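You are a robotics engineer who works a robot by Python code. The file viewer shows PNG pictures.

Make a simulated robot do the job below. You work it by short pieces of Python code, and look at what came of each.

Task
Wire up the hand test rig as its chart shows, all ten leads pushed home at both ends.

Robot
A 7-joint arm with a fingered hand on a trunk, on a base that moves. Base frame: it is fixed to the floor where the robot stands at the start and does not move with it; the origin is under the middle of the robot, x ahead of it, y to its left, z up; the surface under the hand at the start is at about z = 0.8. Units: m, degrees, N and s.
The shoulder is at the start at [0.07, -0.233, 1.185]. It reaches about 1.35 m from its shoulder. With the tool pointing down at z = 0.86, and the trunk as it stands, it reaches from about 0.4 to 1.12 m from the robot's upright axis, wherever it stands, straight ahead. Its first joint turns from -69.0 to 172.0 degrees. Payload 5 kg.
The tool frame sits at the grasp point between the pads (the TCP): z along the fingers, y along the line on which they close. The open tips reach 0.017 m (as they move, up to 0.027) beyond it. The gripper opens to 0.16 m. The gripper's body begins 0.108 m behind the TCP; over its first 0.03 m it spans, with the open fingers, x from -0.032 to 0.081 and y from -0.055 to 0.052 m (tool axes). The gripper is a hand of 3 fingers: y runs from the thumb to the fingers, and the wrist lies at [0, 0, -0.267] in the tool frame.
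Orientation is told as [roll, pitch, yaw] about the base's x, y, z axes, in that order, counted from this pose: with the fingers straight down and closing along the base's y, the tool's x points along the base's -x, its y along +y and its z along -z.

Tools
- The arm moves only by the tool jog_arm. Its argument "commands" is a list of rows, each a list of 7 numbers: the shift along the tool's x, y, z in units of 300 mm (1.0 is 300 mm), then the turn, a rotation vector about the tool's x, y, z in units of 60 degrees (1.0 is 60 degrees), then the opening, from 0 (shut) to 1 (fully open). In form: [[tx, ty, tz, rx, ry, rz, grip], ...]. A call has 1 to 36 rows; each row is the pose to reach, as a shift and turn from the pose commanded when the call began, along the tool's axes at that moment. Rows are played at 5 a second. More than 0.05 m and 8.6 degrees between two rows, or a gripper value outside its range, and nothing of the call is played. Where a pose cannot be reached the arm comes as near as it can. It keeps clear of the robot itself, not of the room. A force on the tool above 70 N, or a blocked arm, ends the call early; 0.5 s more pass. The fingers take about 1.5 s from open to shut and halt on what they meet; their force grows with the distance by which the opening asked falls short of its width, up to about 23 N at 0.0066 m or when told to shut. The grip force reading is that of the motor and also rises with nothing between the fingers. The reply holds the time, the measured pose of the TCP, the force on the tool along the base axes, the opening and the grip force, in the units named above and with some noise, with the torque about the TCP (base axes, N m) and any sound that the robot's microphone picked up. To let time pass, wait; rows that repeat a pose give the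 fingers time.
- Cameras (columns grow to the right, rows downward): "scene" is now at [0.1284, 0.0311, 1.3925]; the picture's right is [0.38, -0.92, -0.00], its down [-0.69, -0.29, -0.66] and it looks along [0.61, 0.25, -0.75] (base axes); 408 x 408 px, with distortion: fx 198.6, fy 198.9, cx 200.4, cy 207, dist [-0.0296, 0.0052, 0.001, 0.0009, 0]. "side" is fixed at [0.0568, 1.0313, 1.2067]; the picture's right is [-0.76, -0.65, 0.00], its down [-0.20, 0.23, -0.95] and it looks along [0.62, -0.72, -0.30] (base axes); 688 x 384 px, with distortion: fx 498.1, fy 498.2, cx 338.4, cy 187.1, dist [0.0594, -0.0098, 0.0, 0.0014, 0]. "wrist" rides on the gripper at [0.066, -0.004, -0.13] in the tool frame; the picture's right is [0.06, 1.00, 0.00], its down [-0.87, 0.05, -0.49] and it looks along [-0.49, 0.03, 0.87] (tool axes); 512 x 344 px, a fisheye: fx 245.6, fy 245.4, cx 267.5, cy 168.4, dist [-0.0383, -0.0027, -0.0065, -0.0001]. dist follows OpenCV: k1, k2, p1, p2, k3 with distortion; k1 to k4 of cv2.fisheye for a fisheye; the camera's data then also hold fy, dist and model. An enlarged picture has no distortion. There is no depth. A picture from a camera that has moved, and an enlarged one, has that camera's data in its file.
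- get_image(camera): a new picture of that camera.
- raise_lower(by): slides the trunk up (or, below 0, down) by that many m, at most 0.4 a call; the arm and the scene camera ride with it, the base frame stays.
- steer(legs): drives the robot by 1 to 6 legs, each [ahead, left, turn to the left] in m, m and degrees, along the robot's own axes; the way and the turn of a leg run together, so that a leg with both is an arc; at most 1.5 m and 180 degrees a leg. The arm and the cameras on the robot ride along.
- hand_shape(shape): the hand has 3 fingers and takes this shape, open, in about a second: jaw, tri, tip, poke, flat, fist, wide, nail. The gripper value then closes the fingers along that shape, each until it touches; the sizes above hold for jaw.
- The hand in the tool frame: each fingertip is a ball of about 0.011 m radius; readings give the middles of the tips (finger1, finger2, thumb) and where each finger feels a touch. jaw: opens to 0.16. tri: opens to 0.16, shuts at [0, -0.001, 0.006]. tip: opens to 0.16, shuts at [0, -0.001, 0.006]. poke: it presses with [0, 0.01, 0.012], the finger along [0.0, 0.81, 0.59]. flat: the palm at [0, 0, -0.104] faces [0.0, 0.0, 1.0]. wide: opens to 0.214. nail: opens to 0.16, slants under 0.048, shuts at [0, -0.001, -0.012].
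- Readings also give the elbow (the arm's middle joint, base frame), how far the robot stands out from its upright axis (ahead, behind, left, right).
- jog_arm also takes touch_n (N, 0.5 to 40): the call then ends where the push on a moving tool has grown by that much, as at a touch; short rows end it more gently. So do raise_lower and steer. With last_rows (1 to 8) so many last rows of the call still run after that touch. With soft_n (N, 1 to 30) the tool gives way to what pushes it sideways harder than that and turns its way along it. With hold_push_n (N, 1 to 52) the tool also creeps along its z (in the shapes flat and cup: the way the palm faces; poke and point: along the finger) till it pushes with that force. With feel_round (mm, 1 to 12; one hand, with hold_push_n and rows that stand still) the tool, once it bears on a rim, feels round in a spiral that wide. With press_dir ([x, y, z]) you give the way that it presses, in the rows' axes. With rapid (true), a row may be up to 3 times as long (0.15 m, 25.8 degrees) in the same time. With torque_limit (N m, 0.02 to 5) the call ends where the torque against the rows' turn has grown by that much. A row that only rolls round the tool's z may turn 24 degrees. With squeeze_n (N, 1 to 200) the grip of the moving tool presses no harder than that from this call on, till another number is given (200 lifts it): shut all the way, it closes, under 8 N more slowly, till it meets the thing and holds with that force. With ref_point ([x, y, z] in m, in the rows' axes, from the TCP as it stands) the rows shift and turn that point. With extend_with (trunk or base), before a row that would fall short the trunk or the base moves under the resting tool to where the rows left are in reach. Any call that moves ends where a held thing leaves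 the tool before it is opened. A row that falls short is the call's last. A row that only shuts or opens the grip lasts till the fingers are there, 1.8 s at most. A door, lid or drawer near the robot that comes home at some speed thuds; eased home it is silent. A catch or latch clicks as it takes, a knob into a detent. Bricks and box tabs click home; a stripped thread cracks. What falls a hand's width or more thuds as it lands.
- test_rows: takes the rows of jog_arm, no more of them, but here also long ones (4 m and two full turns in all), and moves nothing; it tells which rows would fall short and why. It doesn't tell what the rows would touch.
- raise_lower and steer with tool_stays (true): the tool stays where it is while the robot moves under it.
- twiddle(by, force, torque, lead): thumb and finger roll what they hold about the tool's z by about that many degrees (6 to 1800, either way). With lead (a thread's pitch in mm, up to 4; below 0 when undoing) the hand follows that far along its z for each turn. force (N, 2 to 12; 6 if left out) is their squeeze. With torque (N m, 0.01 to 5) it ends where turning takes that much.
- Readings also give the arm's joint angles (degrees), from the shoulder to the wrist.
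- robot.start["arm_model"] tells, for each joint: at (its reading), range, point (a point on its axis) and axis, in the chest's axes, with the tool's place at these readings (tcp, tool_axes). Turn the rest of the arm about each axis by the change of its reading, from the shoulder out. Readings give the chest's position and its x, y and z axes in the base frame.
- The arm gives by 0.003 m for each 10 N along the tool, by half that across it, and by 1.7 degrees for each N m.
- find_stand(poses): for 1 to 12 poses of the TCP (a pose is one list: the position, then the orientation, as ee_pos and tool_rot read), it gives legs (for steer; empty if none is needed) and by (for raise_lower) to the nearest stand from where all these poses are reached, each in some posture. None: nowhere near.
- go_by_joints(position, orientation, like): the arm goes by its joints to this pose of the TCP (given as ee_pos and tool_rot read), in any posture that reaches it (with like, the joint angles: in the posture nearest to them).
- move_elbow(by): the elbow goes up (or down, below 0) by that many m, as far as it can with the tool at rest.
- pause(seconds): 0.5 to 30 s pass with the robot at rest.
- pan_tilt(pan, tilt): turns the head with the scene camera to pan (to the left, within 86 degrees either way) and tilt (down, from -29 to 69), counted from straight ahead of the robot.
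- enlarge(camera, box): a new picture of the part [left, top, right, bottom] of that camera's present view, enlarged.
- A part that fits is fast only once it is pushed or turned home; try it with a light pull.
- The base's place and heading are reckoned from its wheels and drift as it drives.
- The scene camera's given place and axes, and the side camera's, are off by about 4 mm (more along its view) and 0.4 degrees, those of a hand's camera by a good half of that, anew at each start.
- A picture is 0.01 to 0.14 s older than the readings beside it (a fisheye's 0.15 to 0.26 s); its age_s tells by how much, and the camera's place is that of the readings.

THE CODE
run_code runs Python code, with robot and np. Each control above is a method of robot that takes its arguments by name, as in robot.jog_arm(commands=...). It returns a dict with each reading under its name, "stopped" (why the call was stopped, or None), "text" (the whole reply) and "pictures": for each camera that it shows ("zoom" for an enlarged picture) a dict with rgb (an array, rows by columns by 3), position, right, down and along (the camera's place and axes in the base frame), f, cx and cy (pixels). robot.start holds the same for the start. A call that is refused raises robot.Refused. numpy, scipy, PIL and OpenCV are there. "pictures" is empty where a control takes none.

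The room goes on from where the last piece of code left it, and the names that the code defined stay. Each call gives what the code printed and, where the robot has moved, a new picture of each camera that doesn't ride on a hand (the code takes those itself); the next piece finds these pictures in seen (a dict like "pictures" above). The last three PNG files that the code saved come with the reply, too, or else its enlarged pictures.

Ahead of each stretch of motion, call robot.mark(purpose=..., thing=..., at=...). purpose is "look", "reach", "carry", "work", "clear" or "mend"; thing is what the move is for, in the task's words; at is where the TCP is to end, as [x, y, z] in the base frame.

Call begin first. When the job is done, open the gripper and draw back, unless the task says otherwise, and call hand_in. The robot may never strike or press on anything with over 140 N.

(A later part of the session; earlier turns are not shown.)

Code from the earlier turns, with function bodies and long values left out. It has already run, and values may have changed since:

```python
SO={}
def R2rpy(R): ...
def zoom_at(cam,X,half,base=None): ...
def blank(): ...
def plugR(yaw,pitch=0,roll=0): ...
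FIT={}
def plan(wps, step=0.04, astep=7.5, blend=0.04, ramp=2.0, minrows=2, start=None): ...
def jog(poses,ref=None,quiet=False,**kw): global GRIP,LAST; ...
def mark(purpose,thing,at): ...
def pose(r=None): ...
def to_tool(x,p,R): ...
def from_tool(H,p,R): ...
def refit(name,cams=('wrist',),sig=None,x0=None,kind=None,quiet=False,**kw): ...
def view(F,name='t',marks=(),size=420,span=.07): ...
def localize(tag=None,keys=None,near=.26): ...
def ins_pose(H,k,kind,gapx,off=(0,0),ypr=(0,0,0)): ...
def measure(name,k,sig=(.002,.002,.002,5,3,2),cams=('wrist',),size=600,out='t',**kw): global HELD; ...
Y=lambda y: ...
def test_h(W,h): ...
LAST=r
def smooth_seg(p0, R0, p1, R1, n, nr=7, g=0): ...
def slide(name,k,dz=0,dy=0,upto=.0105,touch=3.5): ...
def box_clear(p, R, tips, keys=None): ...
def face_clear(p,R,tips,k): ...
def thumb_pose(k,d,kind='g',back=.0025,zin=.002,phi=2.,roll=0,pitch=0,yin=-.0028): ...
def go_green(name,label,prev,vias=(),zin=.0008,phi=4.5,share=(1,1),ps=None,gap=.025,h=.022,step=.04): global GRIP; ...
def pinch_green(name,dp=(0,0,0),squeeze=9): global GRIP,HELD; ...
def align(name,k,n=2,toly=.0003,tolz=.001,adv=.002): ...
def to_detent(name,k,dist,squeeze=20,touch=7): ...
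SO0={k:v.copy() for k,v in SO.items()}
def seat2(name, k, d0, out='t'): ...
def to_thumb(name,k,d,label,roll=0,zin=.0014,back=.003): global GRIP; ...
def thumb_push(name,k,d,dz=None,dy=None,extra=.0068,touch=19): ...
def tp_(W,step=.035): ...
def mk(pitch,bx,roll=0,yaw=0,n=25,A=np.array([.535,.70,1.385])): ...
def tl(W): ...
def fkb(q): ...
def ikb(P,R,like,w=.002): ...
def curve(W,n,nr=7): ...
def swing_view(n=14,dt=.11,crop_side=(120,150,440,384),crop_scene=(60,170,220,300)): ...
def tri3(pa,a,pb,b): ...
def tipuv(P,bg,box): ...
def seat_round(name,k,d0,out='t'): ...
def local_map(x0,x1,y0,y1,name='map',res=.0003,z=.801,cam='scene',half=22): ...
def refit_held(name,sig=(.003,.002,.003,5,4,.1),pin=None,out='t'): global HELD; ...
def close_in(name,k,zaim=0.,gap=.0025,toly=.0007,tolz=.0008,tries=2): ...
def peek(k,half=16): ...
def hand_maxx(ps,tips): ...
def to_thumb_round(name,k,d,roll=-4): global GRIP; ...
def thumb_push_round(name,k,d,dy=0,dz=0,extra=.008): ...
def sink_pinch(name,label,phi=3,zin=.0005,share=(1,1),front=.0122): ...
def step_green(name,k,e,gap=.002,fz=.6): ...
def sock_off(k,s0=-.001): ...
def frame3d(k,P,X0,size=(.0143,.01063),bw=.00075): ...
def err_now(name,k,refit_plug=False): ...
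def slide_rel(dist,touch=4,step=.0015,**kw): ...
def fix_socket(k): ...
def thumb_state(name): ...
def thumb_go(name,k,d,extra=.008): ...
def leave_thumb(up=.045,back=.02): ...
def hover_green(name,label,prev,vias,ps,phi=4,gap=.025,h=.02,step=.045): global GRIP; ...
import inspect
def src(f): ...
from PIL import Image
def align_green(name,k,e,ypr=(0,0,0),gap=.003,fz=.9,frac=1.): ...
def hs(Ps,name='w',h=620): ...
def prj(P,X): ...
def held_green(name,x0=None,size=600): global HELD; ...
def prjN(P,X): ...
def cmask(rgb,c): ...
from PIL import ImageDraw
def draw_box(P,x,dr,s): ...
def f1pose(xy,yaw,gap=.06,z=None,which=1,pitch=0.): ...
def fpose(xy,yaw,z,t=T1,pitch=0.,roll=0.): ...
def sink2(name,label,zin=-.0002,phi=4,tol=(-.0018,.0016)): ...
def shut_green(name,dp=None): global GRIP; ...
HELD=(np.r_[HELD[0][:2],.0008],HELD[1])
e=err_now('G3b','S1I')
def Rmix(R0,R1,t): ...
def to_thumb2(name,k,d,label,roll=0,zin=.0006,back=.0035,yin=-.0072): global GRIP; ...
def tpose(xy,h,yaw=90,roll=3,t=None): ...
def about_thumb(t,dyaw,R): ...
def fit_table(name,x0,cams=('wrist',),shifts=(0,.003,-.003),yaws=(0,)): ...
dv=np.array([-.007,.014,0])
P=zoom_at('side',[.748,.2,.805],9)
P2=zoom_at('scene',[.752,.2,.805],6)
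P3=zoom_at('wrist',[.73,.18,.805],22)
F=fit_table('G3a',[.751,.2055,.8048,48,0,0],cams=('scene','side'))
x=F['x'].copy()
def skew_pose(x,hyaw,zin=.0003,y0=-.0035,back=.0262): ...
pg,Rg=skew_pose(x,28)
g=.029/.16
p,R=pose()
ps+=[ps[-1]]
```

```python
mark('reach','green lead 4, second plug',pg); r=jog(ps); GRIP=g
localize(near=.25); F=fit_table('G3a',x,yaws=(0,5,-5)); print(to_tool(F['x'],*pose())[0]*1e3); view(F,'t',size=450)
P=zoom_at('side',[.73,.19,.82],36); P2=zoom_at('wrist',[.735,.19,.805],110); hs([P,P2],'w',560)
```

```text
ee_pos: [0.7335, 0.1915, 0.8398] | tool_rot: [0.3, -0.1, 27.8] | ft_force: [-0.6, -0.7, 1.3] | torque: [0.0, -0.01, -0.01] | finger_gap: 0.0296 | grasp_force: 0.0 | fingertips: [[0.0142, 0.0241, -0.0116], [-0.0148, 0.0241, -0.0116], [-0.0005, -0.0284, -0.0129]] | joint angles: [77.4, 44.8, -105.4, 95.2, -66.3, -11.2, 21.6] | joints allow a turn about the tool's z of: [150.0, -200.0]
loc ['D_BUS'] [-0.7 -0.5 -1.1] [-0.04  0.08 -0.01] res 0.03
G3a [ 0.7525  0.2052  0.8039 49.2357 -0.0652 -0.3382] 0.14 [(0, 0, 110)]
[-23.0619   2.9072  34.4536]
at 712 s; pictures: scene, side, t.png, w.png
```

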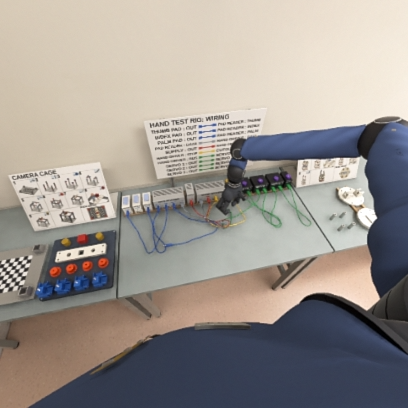

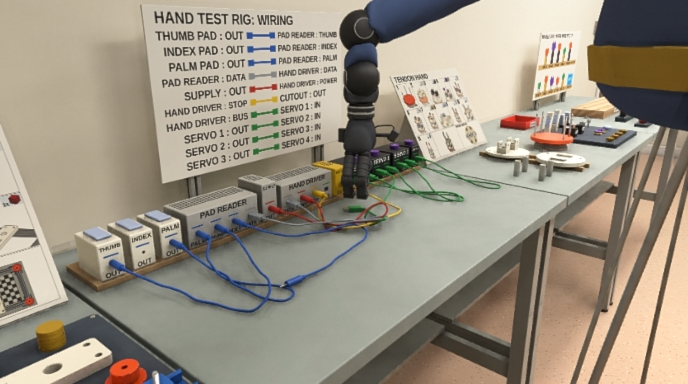

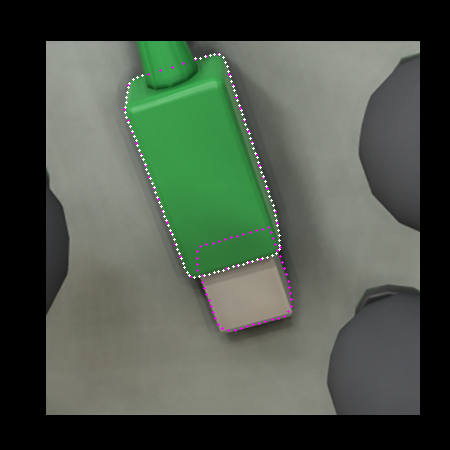

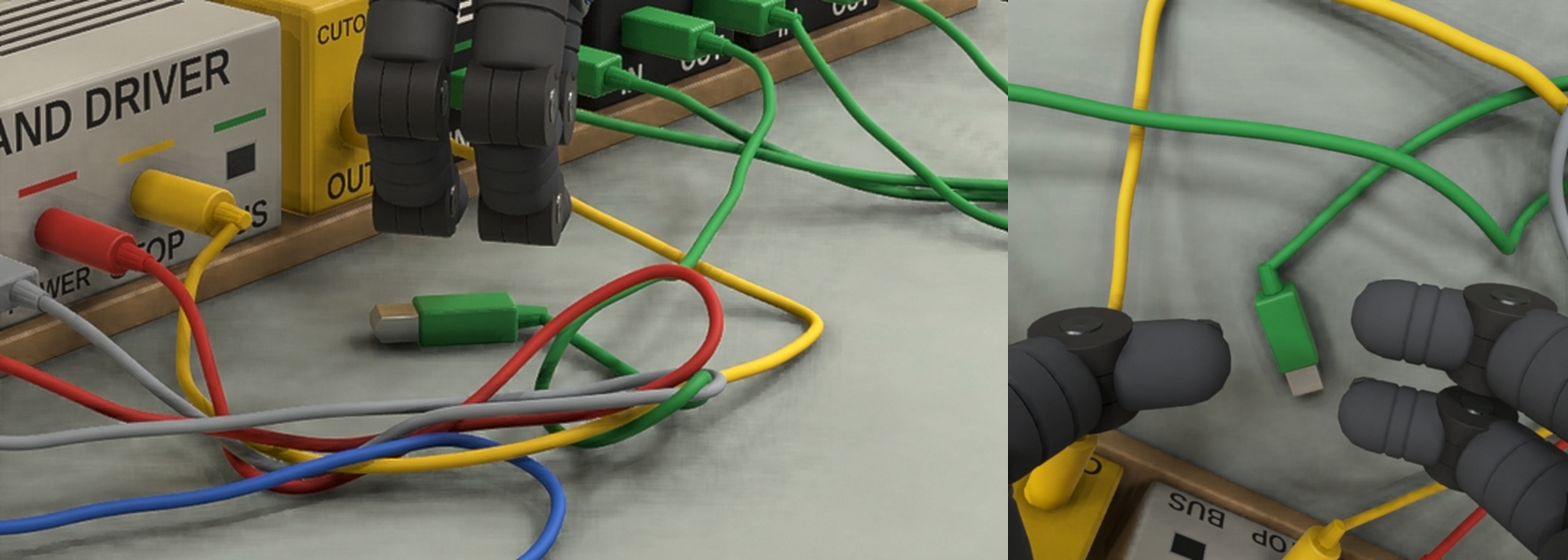

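```python
x=FIT['G3a']['x'].copy(); pg,Rg=skew_pose(x,30,zin=-.0002,back=.0248); mark('reach','green lead 4, second plug',pg)
r=jog([(pg+[0,0,.018],Rg,GRIP),(pg+[0,0,.006],Rg,GRIP),(pg,Rg,GRIP),(pg,Rg,GRIP)])
F=refit('G3a',('wrist',),x0=x,sig=(.003,.003,.003,5,.3,.3),rngs=(2,1.5,1,.8,.6),pin=(0,),quiet=True); FIT['G3a']=F
h=to_tool(F['x'],*pose()); print(h[0]*1e3,R2rpy(h[1]),F['rms'],F['n']); view(F,'t',size=500)
P=zoom_at('side',[.73,.19,.82],36); P2=zoom_at('wrist',[.735,.19,.805],110); hs([P,P2],'w',560)
```

```text
ee_pos: [0.7356, 0.189, 0.8043] | tool_rot: [-0.4, -0.1, 29.9] | ft_force: [0.8, 0.4, 1.5] | torque: [-0.1, -0.06, 0.02] | finger_gap: 0.0289 | grasp_force: 0.0 | fingertips: [[0.0151, 0.0252, -0.0119], [-0.0153, 0.0249, -0.0124], [0.0002, -0.0257, -0.0134]] | joint angles: [75.1, 43.7, -106.2, 92.6, -63.9, -12.7, 18.0] | joints allow a turn about the tool's z of: [160.0, -200.0]
[-22.8108   5.0921  -0.9724] [  0.0692  -0.0685 -20.1623] 0.13945561871751158 [(0, 0, 108), (0, 1, 32)]
at 713 s; pictures: scene, side, t.png, w.png
```

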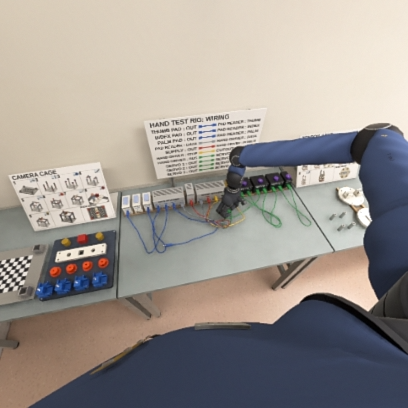

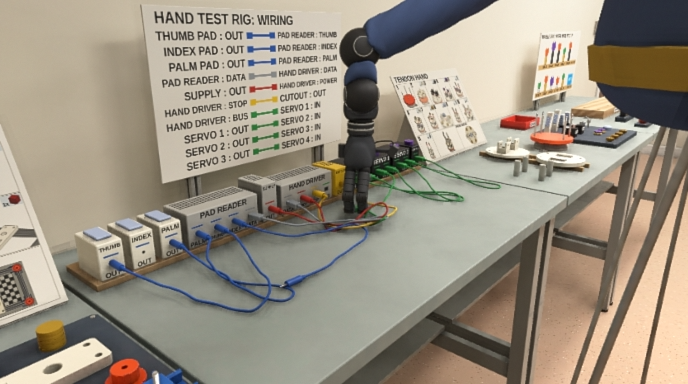

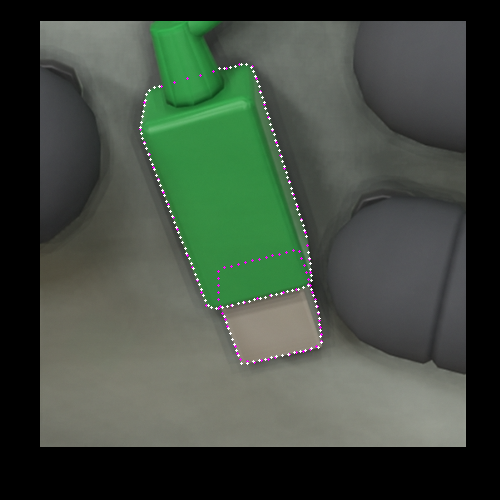

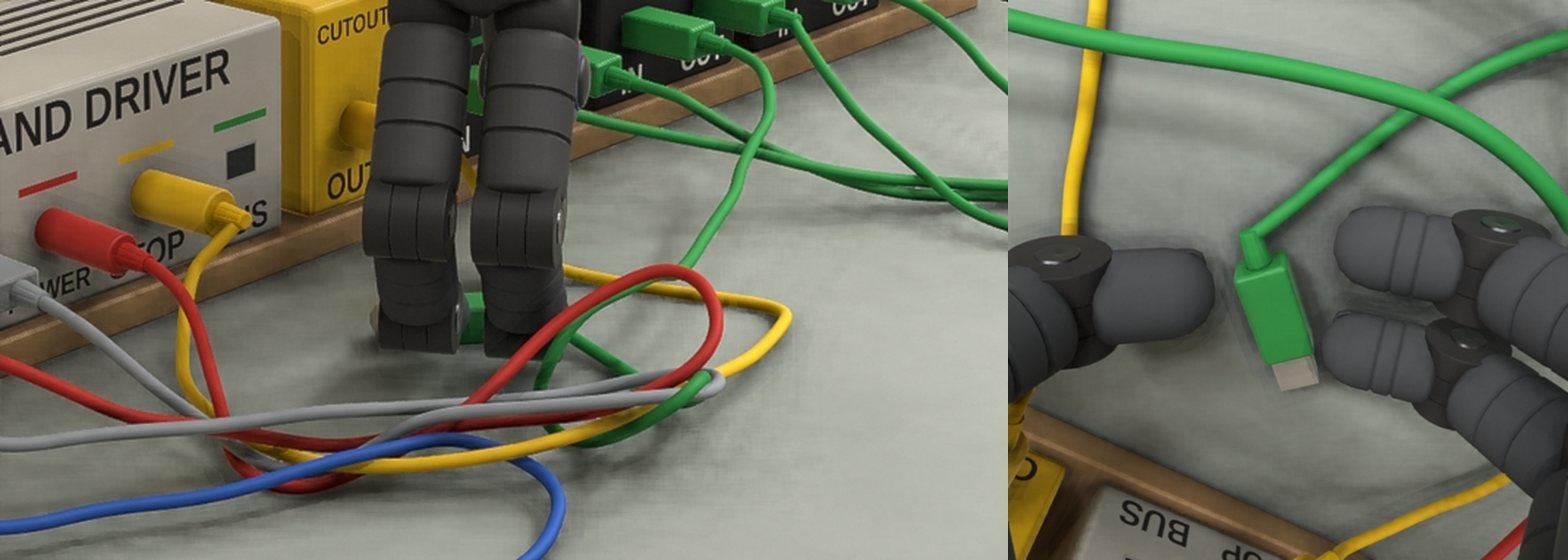

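```python
p,R=pose(); q=p+[0,0,.0005]-R[:,1]*.0005
r=jog([(q,R,.021/.16),(q,R,.012/.16)],squeeze_n=9); GRIP=.012/.16
p,R=pose(); best=None
for ry in (-8,-2,4):
  for xx in (-.024,-.027):
    x1=np.r_[p+R@np.array([xx,-.0015-.026*np.sin(np.radians(ry)),-.0005]),R2rpy(R)[2]-ry,0,0]
    F=refit('G3a',('wrist',),x0=x1,sig=(.003,.003,.002,6,1,2),rngs=(2,1.5,1,.8,.6),pin=(0,),quiet=True); sc=sum(n[2] for n in F['n'])/(.3+F['rms'])
    if best is None or sc>best[0]: best=(sc,F)
F=best[1]; FIT['G3a']=F; h=to_tool(F['x'],p,R); print(h[0]*1e3,R2rpy(h[1]),F['rms'],F['n']); view(F,'t',size=600)
```

```text
ee_pos: [0.7354, 0.1895, 0.8044] | tool_rot: [-0.3, -0.1, 29.9] | ft_force: [0.8, 0.0, 0.7] | torque: [-0.04, -0.03, 0.0] | finger_gap: 0.0132 | grasp_force: 5.3 | fingertips: [[0.0156, 0.0149, -0.0128], [-0.0145, 0.0161, -0.012], [-0.0005, -0.0179, -0.0137]] | touch: [-, [-0.0167, 0.0083, -0.0064], [0.0019, -0.0089, -0.0067]] | joint angles: [75.1, 43.8, -106.1, 92.6, -64.0, -12.6, 18.0] | joints allow a turn about the tool's z of: [160.0, -200.0]
[-25.0467   0.1892  -0.904 ] [-0.1521  0.6786 -5.7292] 0.23695144639047105 [(0, 0, 70), (0, 1, 31)]
at 715 s; pictures: scene, side, t.png
```

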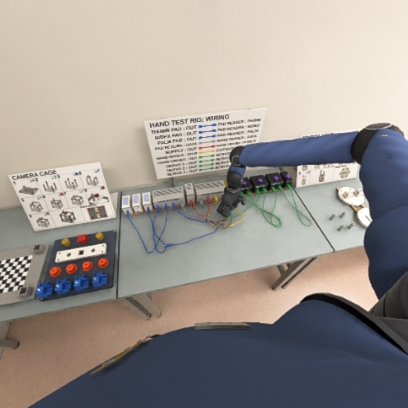

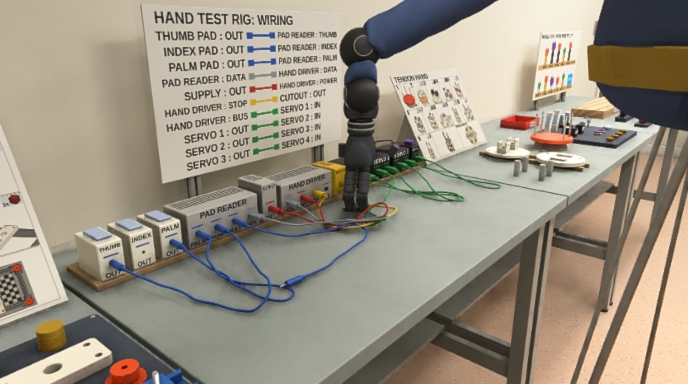

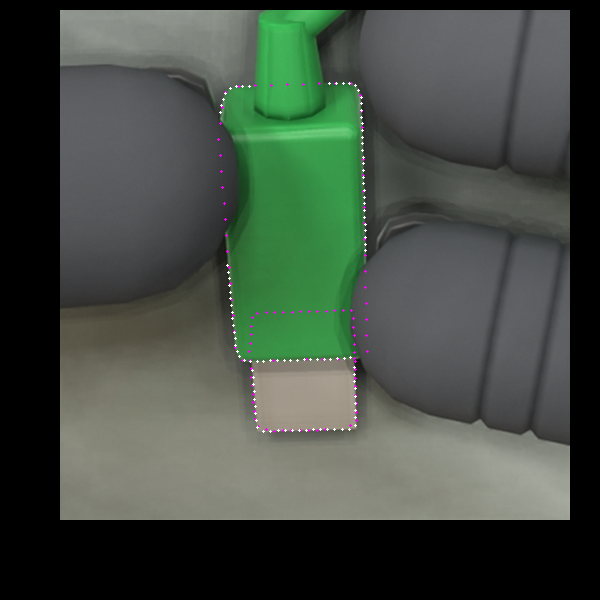

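```python
p,R=pose(); q=p+[0,0,.0004]
r=jog([(q,R,0),(q,R,0)],squeeze_n=10); GRIP=0
def held_search(name,yaws=(-5,0,5,10),xs=(-.025,-.027),z=0.,size=600):
    global HELD
    p,R=pose(); best=None
    for ry in yaws:
      for xx in xs:
        x1=from_tool((np.array([xx,-.0015-.026*np.sin(np.radians(ry)),z]),np.eye(3)),p,R)[:3]; x1=np.r_[x1,R2rpy(R)[2]-ry,0,0]
        F=refit(name,('wrist',),x0=x1,sig=(.003,.003,.002,6,2,3),rngs=(2,1.5,1,.8,.6),pin=(0,),quiet=True); sc=sum(n[2] for n in F['n'])/(.3+F['rms'])
        if best is None or sc>best[0]: best=(sc,F)
    F=best[1]; FIT[name]=F; HELD=to_tool(F['x'],p,R); print('in tool',HELD[0]*1e3,R2rpy(HELD[1]),F['rms'],F['n']); view(F,'t',size=size); return F
F=held_search('G3a'); tips=np.array(LAST['fingertips'])
for z in (HELD[0][2],.001):
  for roll in (0,3):
    print(z,roll,[box_clear(*ins_pose((np.r_[HELD[0][:2],z],HELD[1]),'D_BUS','g',gx,(0,0),(0,0,roll)),tips) for gx in (.005,0,-.007)])
```

```text
ee_pos: [0.7355, 0.1888, 0.8065] | tool_rot: [-0.3, -0.1, 29.9] | ft_force: [0.2, -1.1, 1.2] | torque: [0.0, -0.01, -0.02] | finger_gap: 0.0087 | grasp_force: 5.1 | fingertips: [[0.0148, 0.0132, -0.0129], [-0.0154, 0.0149, -0.0117], [0.0, -0.0162, -0.0134]] | touch: [-, [-0.0151, 0.007, -0.0058], [-0.0052, -0.0081, -0.0037]] | joint angles: [75.2, 43.8, -106.1, 92.8, -64.1, -12.7, 18.1] | joints allow a turn about the tool's z of: [160.0, -200.0]
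in tool [-25.6879  -2.2644   0.3442] [-0.3125  0.8752  1.6365] 0.21813444579745223 [(0, 0, 50), (0, 1, 31)]
0.0003441838341649088 0 [{'CUT': 7.1, 'D_STOP': 1.5}, {'CUT': 5.9, 'D_STOP': 1.5}, {'CUT': 4.4, 'D_STOP': 1.5}]
0.0003441838341649088 3 [{'CUT': 4.9, 'D_STOP': 3.7}, {'CUT': 3.9, 'D_STOP': 3.7}, {'CUT': 2.2, 'D_STOP': 3.7}]
0.001 0 [{'CUT': 7.6, 'D_STOP': 2.1}, {'CUT': 6.4, 'D_STOP': 2.1}, {'CUT': 4.9, 'D_STOP': 2.1}]
0.001 3 [{'CUT': 5.4, 'D_STOP': 4.3}, {'CUT': 4.3, 'D_STOP': 4.3}, {'CUT': 2.7, 'D_STOP': 4.3}]
at 716 s; pictures: scene, side, t.png
```

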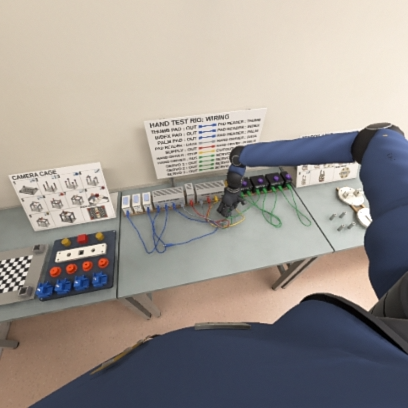

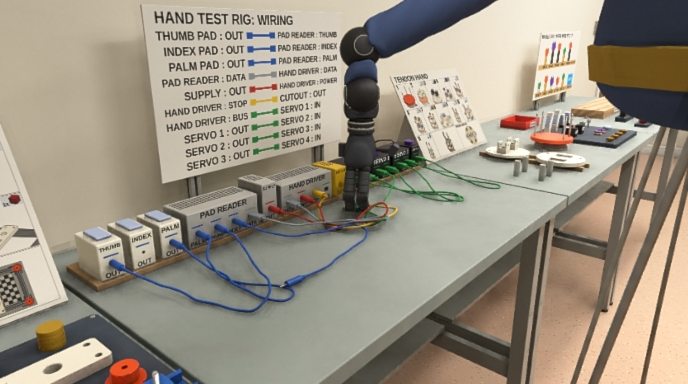

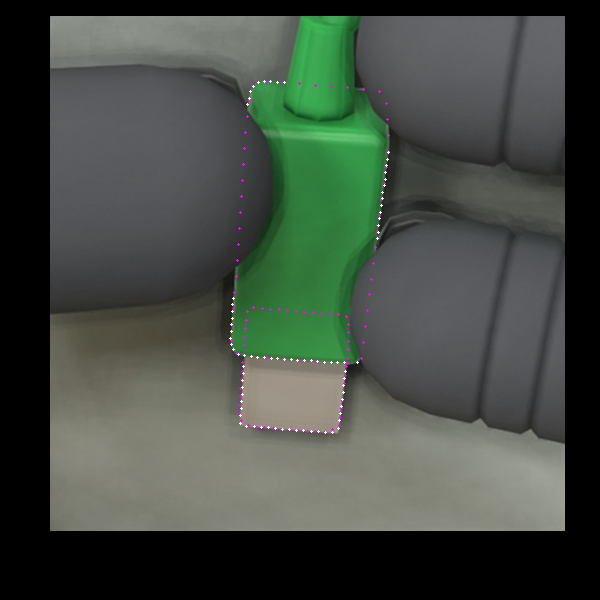

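```python
p,R=pose(); r=jog([(p,R,0)],squeeze_n=12); print(r['text'][-400:]); F=held_search('G3a',yaws=(2,6))
```

```text
ee_pos: [0.7355, 0.1887, 0.8068] | tool_rot: [-0.3, -0.1, 29.9] | ft_force: [0.1, -1.2, 2.8] | mean force: [0.02, -0.88, 2.52] | torque: [0.03, -0.03, -0.03] | finger_gap: 0.0069 | grasp_force: 10.3 | fingertips: [[0.015, 0.0108, -0.0122], [-0.0154, 0.0149, -0.0117], [0.0003, -0.015, -0.0146]] | touch: [-, [-0.0128, 0.0089, -0.0052], [-0.0062, -0.0066, -0.0037]] | joint angles: [75.2, 43.8, -106.1, 92.8, -64.1, -12.7, 18.1] | joints allow a turn about the tool's z of: [160.0, -200.0]
2.8, -64.1, -12.7, 18.1]
elbow: [0.4851, -0.1034, 1.3595]
joints allow a turn about the tool's z of: [160.0, -200.0]
trunk travel left (down, up): [-0.869, 0.071]
robot x, y, heading: [-0.0003, 0.4931, 0.0]
stands out: [0.817, 0.28, 0.28, 0.697]
chest position: [0.0102, 0.4863, 1.4794]
chest axes: [[1.0, 0.004, -0.0044], [-0.0039, 1.0, 0.0044], [0.0044, -0.0044, 1.0]]
head pan, tilt: [-11.9, 52.0]
in tool [-25.7021  -2.2001   0.3554] [-0.3448  0.8777  2.2161] 0.28216663969309635 [(0, 0, 44), (0, 1, 31)]
at 716 s; pictures: scene, side, t.png
```

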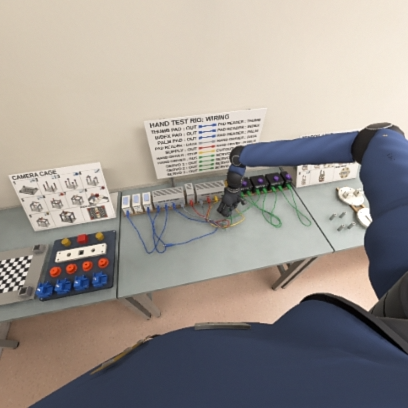

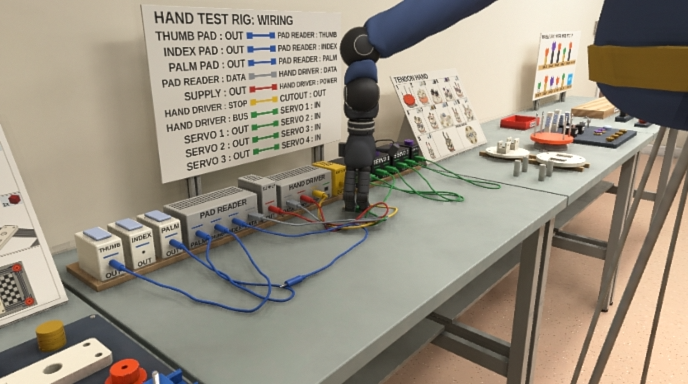

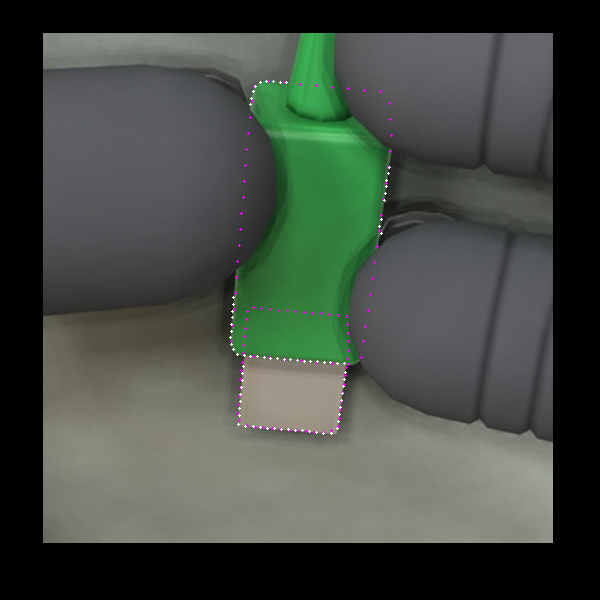

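```python
p,R=pose(); H=(np.r_[HELD[0][:2],.0013],HELD[1])
pi,Ri=ins_pose(H,'D_BUS','g',.007,(0,0),(0,0,1.)); mark('carry','green lead 4, second plug',pi)
W=[(p+[0,0,.014],R,0),(np.array([.74,.194,.845]),Y(16),0),(pi+[-.02,-.001,.007],Ri,0),(pi+[-.008,0,.003],Ri,0),(pi+[0,0,.0015],Ri,0)]
ps=plan(W,step=.012,blend=.01); ps+=[ps[-1]]*2; print(len(ps),[box_clear(q,Rq,tips) for q,Rq,_ in ps])
r=jog(ps,squeeze_n=11); HELD=H
measure('G3a','D_BUS'); print(R2rpy(HELD[1]))
P=zoom_at('wrist',SO['D_BUS']+[-.003,0,0],16); hs([P],'w',600)
```

```text
11 [{'CUT': 7.1}, {'CUT': 9.7}, {'CUT': 15.0}, {}, {}, {'CUT': 20.0, 'D_STOP': 15.4}, {'CUT': 13.4, 'D_STOP': 10.0}, {'CUT': 9.1, 'D_STOP': 5.7}, {'CUT': 8.3, 'D_STOP': 4.7}, {'CUT': 8.3, 'D_STOP': 4.7}, {'CUT': 8.3, 'D_STOP': 4.7}]
  ee_pos: [0.7791, 0.1995, 0.8413] | tool_rot: [0.7, -1.0, 2.4] | ft_force: [0.0, 0.4, -1.1] | mean force: [-0.06, -0.21, -0.44] | torque: [0.0, -0.02, 0.02] | finger_gap: 0.0034 | grasp_force: 11.7 | fingertips: [[0.0151, 0.0076, -0.0149], [-0.0148, 0.0155, -0.01], [0.0005, -0.0128, -0.0132]] | touch: [-, [-0.0096, 0.0105, 0.0016], [-0.0069, -0.0045, -0.0019]] | joint angles: [76.2, 42.4, -101.9, 89.4, -67.4, -10.4, 43.9] | joints allow a turn about the tool's z of: [130.0, -230.0]
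loc ['D_BUS'] [0.4 0.6 0.4] [ 0.03 -0.04  0.02] res 0.02
G3a x [0.8064 0.2006 0.8364] ypr [-3.3 -4.9 -7.9] sd [0.37 0.05 0.48 0.2  0.49 0.7 ] n [(0, 0, 31), (0, 1, 30)] rms 0.34 dims [29.4 14.8 12.1] pl 12.5
tip-D_BUS [-6.86 -1.33 -3.33] mm, ypr [-3.5 -4.9 -7.9] in tool [-26.2911  -1.6428   5.6479]
[8.8584 5.7931 5.8562]
at 719 s; pictures: scene, side, t.png, w.png
```

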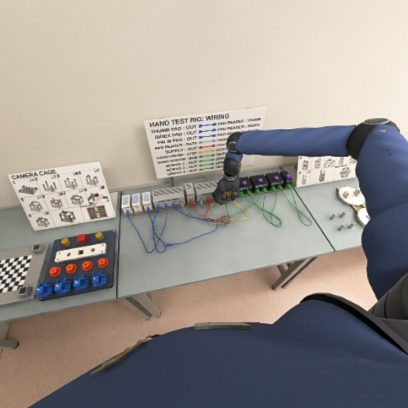

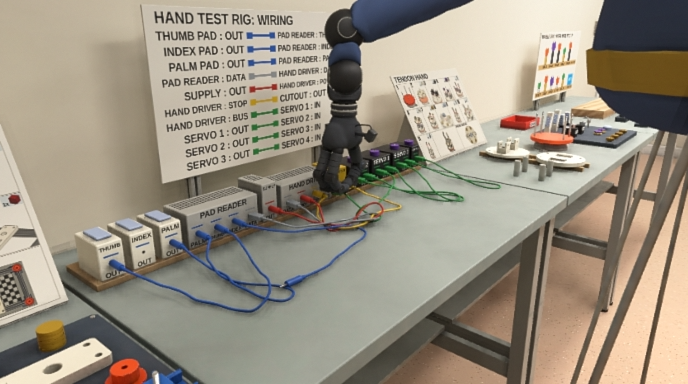

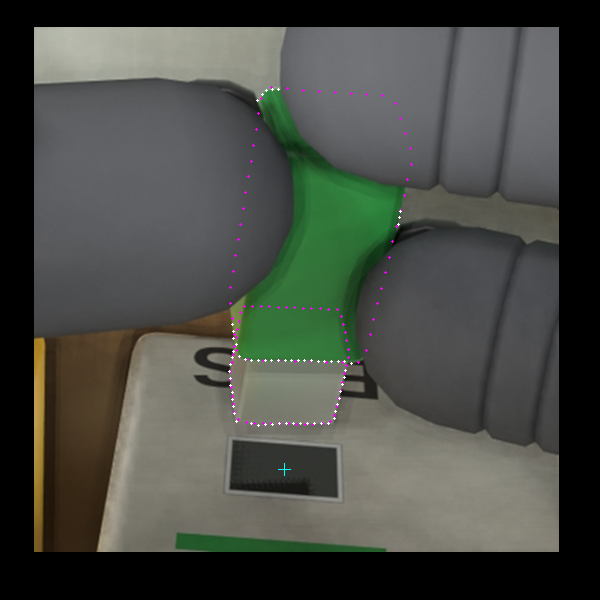

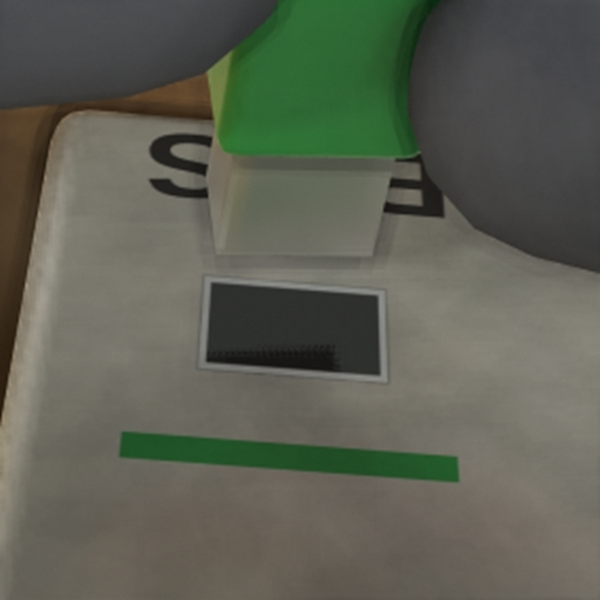

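```python
p,R=pose(); x0=FIT['G3a']['x'].copy()
for dz,pt in ((0,0),(.002,3),(.003,0)):
    x=x0.copy(); x[2]+=dz; x[0]-=dz*.75; x[4]+=pt
    F=refit('G3a',('wrist',),x0=x,sig=(.003,.003,.003,6,4,5),rngs=(2,1.5,1,.8,.6),quiet=True); h=to_tool(F['x'],p,R); print(h[0]*1e3,R2rpy(h[1]),round(F['rms'],2),F['n'])
FIT['G3a']['x']=x0
P=zoom_at('side',x0[:3]-[.012,0,0],11); P2=zoom_at('scene',x0[:3]-[.015,0,0],7); hs([P,P2],'w',640)
```

```text
[-26.4378  -1.7355   5.9772] [9.9645 6.2763 6.0411] 0.14 [(0, 0, 30)]
[-26.2942  -1.7522   5.8209] [10.3117  6.5422  6.1307] 0.14 [(0, 0, 31)]
[-25.6146  -1.6158   4.92  ] [9.3911 7.9681 5.6031] 0.1 [(0, 0, 30)]
at 719 s; pictures: w.png
```

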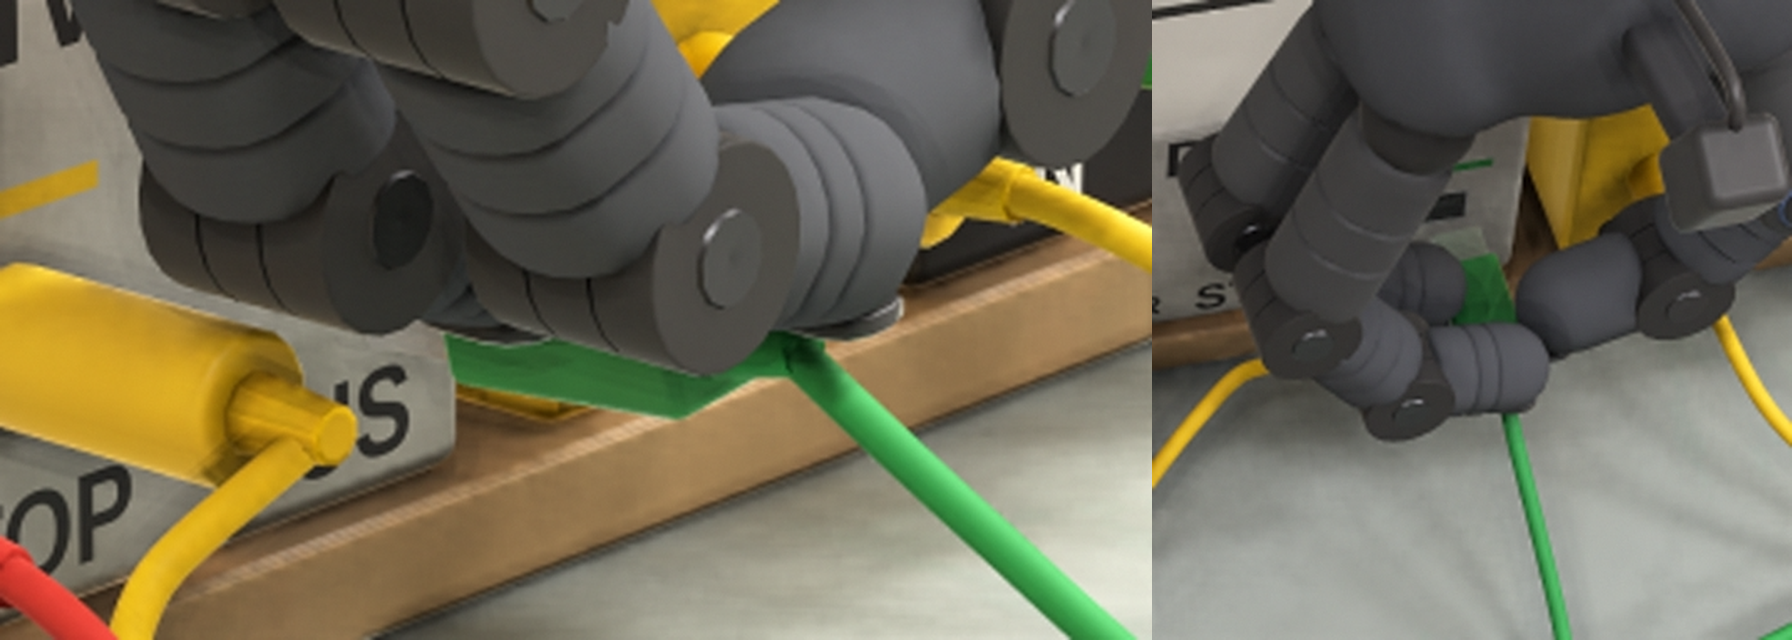

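```python
def overlay(P,xs,cyl=(),pts=(),s=None,h=640):
    s=h/P['rgb'].shape[0]; im=Image.fromarray(P['rgb']).resize((int(P['rgb'].shape[1]*s),h),Image.LANCZOS); dr=ImageDraw.Draw(im)
    for x in xs: draw_box(P,x,dr,s)
    for k in cyl:
        for dx in (0,-.0295):
            th=np.linspace(0,2*np.pi,40); C=SO0[k]+np.c_[np.full(40,dx),.006*np.cos(th),.006*np.sin(th)]; U=prjN(P,C)*s; dr.line([tuple(u) for u in U],fill=(0,255,255))
    for X in pts:
        U=prjN(P,X)*s; dr.ellipse([U[0]-3,U[1]-3,U[0]+3,U[1]+3],outline='red')
    return np.array(im)
P=zoom_at('side',x0[:3]-[.012,-.01,0],15); P2=zoom_at('scene',x0[:3]-[.008,-.005,0],8)
tips=np.array(LAST['fingertips']); pts=[p+R@(t+[0,-np.sign(t[1])*.007,.0113]) for t in tips]+[SO0['D_BUS']]
Image.fromarray(np.hstack([overlay(P,[x0],['D_STOP','CUT'],pts),overlay(P2,[x0],['D_STOP','CUT'],pts)])).save('w.png')
```

```text
at 719 s; pictures: w.png
```

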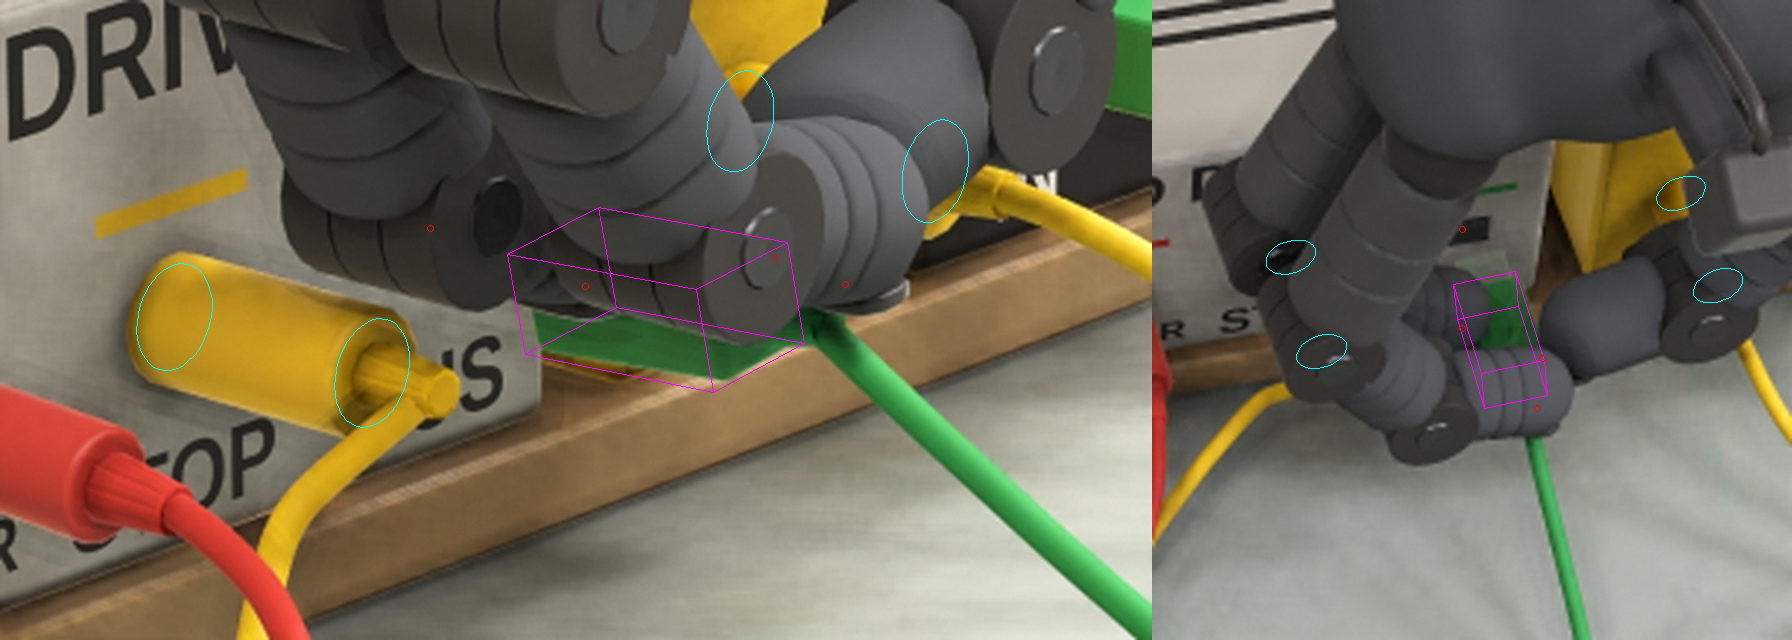

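```python
cam=np.array(zoom_at('wrist',x0[:3],20)['position']); u=(cam-x0[:3])/np.linalg.norm(cam-x0[:3]); print(u)
x=x0.copy(); x[:3]+=u*.0016; x[4]=-5.3; x[5]=-8.4
F=refit('G3a',('wrist',),x0=x,sig=(.0006,.002,.0006,4,2,3),rngs=(1.5,1,.8,.6),pin=(0,),quiet=True); FIT['G3a']=F; HELD=to_tool(F['x'],p,R); print(F['x'],HELD[0]*1e3,R2rpy(HELD[1]),F['rms'],F['n'])
for ypr in ((0,0,0),(-.5,-1,-2),(-.5,-1,-3.5)):
    print(ypr,[box_clear(*ins_pose(HELD,'D_BUS','g',gx,(0,0),ypr),tips) for gx in (.003,0,-.007)],face_clear(*ins_pose(HELD,'D_BUS','g',-.007,(0,0),ypr),tips,'D_BUS'))
e=tip_err('G3a','D_BUS'); print(e*1e3); view(F,'t',size=600)
```

```text
[-0.583  -0.0532  0.8107]
[ 0.8058  0.2005  0.8371 -3.2279 -5.6494 -8.8133] [-25.731   -1.6714   4.9828] [9.774  6.5412 5.8209] 0.1626848057724924 [(0, 0, 31), (0, 1, 31)]
(0, 0, 0) [{'CUT': 2.0, 'D_STOP': 10.3}, {'CUT': 1.4, 'D_STOP': 10.1}, {'CUT': -0.6, 'D_STOP': 10.1}] 8.7
(-0.5, -1, -2) [{'CUT': 4.2, 'D_STOP': 9.2}, {'CUT': 3.3, 'D_STOP': 9.1}, {'CUT': 1.5, 'D_STOP': 9.1}] 8.3
(-0.5, -1, -3.5) [{'CUT': 5.2, 'D_STOP': 8.2}, {'CUT': 4.3, 'D_STOP': 8.1}, {'CUT': 2.6, 'D_STOP': 8.1}] 8.3
[-7.4446 -1.3765 -2.8368]
Traceback (most recent call last):
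  File "code401", line 6, in <module>
    e=tip_err('G3a','D_BUS'); print(e*1e3); view(F,'t',size=600)
                                            ~~~~^^^^^^^^^^^^^^^^
  File "code400", line 3, in overlay
    for x in xs: draw_box(P,x,dr,s)
                 ~~~~~~~~^^^^^^^^^^
  File "code344", line 13, in draw_box
    Rp=plugR(*x[3:]); C=np.array([[u,v,w] for u in(0,-.0294) for v in(-.0074,.0074) for w in(-.00605,.00605)])@Rp.T+x[:3]
TypeError: plugR() missing 1 required positional argument: 'yaw'
at 719 s; pictures: 6796_zoom.png, 6798_zoom.png
```

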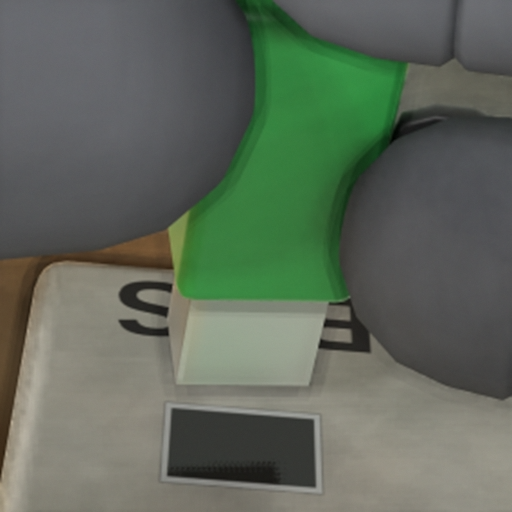

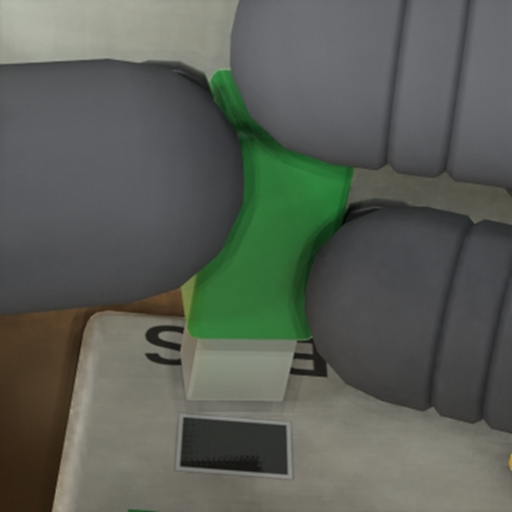

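```python
import dis, gc, types
ovl_boxes=overlay
olds=[o_ for o_ in gc.get_objects() if isinstance(o_,types.FunctionType) and o_.__name__=='overlay']
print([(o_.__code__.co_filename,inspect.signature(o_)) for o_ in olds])
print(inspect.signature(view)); dis.dis(view)
print({k:type(v) for k,v in F.items()})
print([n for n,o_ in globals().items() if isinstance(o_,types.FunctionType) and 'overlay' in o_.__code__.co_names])
import linecache; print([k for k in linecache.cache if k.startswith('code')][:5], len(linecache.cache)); blank()
```

```text
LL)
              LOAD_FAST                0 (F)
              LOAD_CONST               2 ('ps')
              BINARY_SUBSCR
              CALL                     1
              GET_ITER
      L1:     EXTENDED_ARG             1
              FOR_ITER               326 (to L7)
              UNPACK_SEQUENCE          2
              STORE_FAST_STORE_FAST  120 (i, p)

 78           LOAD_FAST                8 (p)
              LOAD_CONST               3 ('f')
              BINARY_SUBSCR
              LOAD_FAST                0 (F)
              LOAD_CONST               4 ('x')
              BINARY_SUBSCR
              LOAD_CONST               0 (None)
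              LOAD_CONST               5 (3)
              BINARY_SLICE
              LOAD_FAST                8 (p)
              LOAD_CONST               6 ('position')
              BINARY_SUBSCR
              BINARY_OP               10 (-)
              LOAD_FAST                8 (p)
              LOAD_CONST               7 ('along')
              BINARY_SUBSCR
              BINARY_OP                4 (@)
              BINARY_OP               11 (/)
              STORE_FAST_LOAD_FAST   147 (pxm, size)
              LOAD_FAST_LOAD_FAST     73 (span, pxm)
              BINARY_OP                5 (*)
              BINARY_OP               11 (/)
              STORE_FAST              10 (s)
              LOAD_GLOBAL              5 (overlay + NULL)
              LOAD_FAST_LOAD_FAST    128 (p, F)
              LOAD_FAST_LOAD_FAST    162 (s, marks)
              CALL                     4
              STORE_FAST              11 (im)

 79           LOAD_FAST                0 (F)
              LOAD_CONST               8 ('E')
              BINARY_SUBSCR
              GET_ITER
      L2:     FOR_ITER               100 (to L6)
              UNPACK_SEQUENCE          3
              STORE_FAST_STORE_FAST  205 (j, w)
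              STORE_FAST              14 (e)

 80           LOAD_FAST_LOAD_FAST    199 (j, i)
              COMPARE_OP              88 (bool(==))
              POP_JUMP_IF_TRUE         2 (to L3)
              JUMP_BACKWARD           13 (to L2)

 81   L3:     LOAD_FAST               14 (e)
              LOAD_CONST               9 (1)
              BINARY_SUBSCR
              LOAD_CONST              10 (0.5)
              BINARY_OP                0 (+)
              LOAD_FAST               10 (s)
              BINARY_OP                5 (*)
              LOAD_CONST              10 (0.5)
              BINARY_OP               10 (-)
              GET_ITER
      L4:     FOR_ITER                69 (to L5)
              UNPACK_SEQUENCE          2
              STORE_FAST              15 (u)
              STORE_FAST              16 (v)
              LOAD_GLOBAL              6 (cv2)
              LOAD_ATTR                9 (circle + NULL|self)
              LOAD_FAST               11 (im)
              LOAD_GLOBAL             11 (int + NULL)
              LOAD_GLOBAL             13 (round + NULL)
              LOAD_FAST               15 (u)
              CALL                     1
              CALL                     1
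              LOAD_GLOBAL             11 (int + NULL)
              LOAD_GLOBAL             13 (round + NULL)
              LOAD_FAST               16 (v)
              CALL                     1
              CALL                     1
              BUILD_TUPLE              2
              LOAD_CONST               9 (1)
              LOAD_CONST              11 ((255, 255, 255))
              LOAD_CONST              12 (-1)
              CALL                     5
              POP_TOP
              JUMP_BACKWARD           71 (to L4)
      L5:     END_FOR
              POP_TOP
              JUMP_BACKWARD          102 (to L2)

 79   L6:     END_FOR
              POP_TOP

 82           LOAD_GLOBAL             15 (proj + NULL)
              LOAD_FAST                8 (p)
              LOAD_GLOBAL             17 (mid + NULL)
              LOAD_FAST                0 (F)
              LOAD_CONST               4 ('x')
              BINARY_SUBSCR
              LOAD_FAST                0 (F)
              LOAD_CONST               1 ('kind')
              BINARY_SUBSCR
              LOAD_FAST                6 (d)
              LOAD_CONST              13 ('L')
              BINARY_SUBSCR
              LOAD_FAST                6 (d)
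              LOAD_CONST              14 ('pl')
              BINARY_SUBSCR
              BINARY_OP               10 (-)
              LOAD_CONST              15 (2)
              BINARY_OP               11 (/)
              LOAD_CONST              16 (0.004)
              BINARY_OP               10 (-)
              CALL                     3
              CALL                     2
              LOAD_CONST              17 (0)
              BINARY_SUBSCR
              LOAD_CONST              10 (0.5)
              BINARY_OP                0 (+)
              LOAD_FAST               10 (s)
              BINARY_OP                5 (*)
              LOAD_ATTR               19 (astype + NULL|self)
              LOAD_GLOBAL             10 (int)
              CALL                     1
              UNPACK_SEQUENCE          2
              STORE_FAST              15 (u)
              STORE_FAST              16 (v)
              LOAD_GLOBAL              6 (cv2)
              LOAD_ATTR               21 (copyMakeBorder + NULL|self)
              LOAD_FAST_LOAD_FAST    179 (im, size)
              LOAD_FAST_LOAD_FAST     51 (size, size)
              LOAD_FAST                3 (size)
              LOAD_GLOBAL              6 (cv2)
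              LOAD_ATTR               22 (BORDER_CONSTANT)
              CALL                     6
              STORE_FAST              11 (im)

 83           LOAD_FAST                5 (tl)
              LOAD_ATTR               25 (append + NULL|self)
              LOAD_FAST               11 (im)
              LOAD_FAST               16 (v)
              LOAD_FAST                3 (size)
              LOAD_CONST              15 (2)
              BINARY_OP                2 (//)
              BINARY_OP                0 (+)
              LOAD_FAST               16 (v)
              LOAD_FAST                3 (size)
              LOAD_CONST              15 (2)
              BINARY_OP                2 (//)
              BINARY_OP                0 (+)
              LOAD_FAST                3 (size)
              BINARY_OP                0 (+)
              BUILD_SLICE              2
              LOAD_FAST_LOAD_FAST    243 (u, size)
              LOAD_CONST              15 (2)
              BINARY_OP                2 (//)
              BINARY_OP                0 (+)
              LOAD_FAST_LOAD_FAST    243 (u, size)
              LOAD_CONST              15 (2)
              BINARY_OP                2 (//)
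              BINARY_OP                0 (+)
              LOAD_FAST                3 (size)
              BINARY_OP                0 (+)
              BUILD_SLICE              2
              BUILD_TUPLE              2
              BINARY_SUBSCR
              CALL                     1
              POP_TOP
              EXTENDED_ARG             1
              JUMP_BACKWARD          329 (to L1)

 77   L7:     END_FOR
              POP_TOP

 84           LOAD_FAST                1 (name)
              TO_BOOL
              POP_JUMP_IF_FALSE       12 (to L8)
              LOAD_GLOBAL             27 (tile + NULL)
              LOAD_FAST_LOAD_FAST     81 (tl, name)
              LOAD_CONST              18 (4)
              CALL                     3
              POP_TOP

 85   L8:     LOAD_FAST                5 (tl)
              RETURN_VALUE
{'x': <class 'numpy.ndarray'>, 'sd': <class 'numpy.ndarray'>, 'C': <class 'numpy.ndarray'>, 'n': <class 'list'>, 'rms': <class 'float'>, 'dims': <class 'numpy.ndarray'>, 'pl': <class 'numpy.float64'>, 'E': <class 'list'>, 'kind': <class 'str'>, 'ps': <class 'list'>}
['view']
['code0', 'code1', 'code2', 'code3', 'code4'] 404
at 719 s; pictures: z.png
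```

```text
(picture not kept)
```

```python
import re, collections
defs=collections.defaultdict(list); SRC={}
for k,vv in list(linecache.cache.items()):
    if k.startswith('code') and len(vv)==4:
        t=''.join(vv[2]); SRC[k]=t
        for mm in re.finditer(r'^def (\w+)\(',t,re.M): defs[mm.group(1)].append(k)
print(len(SRC)); print({n:v for n,v in defs.items() if len(v)>1 and int(v[-1][4:])>=322})
print(defs['overlay'], [ (k,len(SRC[k])) for k in list(SRC)[:12]])
blank()
```

```text
404
{'overlay': ['code18', 'code400']}
['code18', 'code400'] [('code0', 4), ('code1', 725), ('code2', 375), ('code3', 1894), ('code4', 110), ('code5', 1141), ('code6', 185), ('code7', 1568), ('code8', 2042), ('code9', 2365), ('code10', 646), ('code11', 639)]
at 719 s; pictures: z.png
```

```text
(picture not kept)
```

```python
import ast
def old_src(name,which=None):
    k=which or defs[name][-1]; t=SRC[k]
    for nd in ast.parse(t).body:
        if isinstance(nd,ast.FunctionDef) and nd.name==name: out_=ast.get_source_segment(t,nd)
    return out_
exec(old_src('overlay','code18'),globals()); view(F,'t',size=600)
for n in ('localize','sock_off','frame3d','tip_err','measure'): print(old_src(n),'\n')
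```

```text
Traceback (most recent call last):
  File "code404", line 7, in <module>
    exec(old_src('overlay','code18'),globals()); view(F,'t',size=600)
         ~~~~~~~^^^^^^^^^^^^^^^^^^^^
  File "code404", line 6, in old_src
    return out_
           ^^^^
UnboundLocalError: cannot access local variable 'out_' where it is not associated with a value
at 719 s; pictures: none, as the robot has not moved
```

```python
t=SRC['code18']; i=t.find('def overlay'); print(repr(t[i-200:i+1200])); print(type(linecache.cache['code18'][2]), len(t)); blank()
```

```text
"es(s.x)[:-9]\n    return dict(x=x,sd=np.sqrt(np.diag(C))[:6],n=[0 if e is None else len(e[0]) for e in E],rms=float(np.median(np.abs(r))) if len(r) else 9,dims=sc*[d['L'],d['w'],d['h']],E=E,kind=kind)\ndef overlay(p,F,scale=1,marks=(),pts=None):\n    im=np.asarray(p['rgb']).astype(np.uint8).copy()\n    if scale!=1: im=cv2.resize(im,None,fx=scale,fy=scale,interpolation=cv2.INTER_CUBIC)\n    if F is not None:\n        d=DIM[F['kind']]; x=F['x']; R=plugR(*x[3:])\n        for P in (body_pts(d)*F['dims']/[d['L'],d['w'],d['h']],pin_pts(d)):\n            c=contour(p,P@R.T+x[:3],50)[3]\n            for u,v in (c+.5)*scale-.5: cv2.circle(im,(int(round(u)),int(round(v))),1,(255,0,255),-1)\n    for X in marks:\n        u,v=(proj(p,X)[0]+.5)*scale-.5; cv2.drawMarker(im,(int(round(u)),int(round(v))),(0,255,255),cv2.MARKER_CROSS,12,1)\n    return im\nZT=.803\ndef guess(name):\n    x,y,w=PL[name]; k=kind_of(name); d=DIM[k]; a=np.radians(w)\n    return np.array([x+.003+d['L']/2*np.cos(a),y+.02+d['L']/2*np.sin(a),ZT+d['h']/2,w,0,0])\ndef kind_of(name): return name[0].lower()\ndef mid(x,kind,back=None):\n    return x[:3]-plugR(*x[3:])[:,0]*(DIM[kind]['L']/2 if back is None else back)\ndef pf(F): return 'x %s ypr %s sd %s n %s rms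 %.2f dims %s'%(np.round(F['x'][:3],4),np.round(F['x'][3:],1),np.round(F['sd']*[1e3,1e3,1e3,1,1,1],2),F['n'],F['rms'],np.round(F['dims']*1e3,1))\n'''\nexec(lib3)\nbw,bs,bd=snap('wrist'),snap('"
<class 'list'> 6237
at 719 s; pictures: z.png
```

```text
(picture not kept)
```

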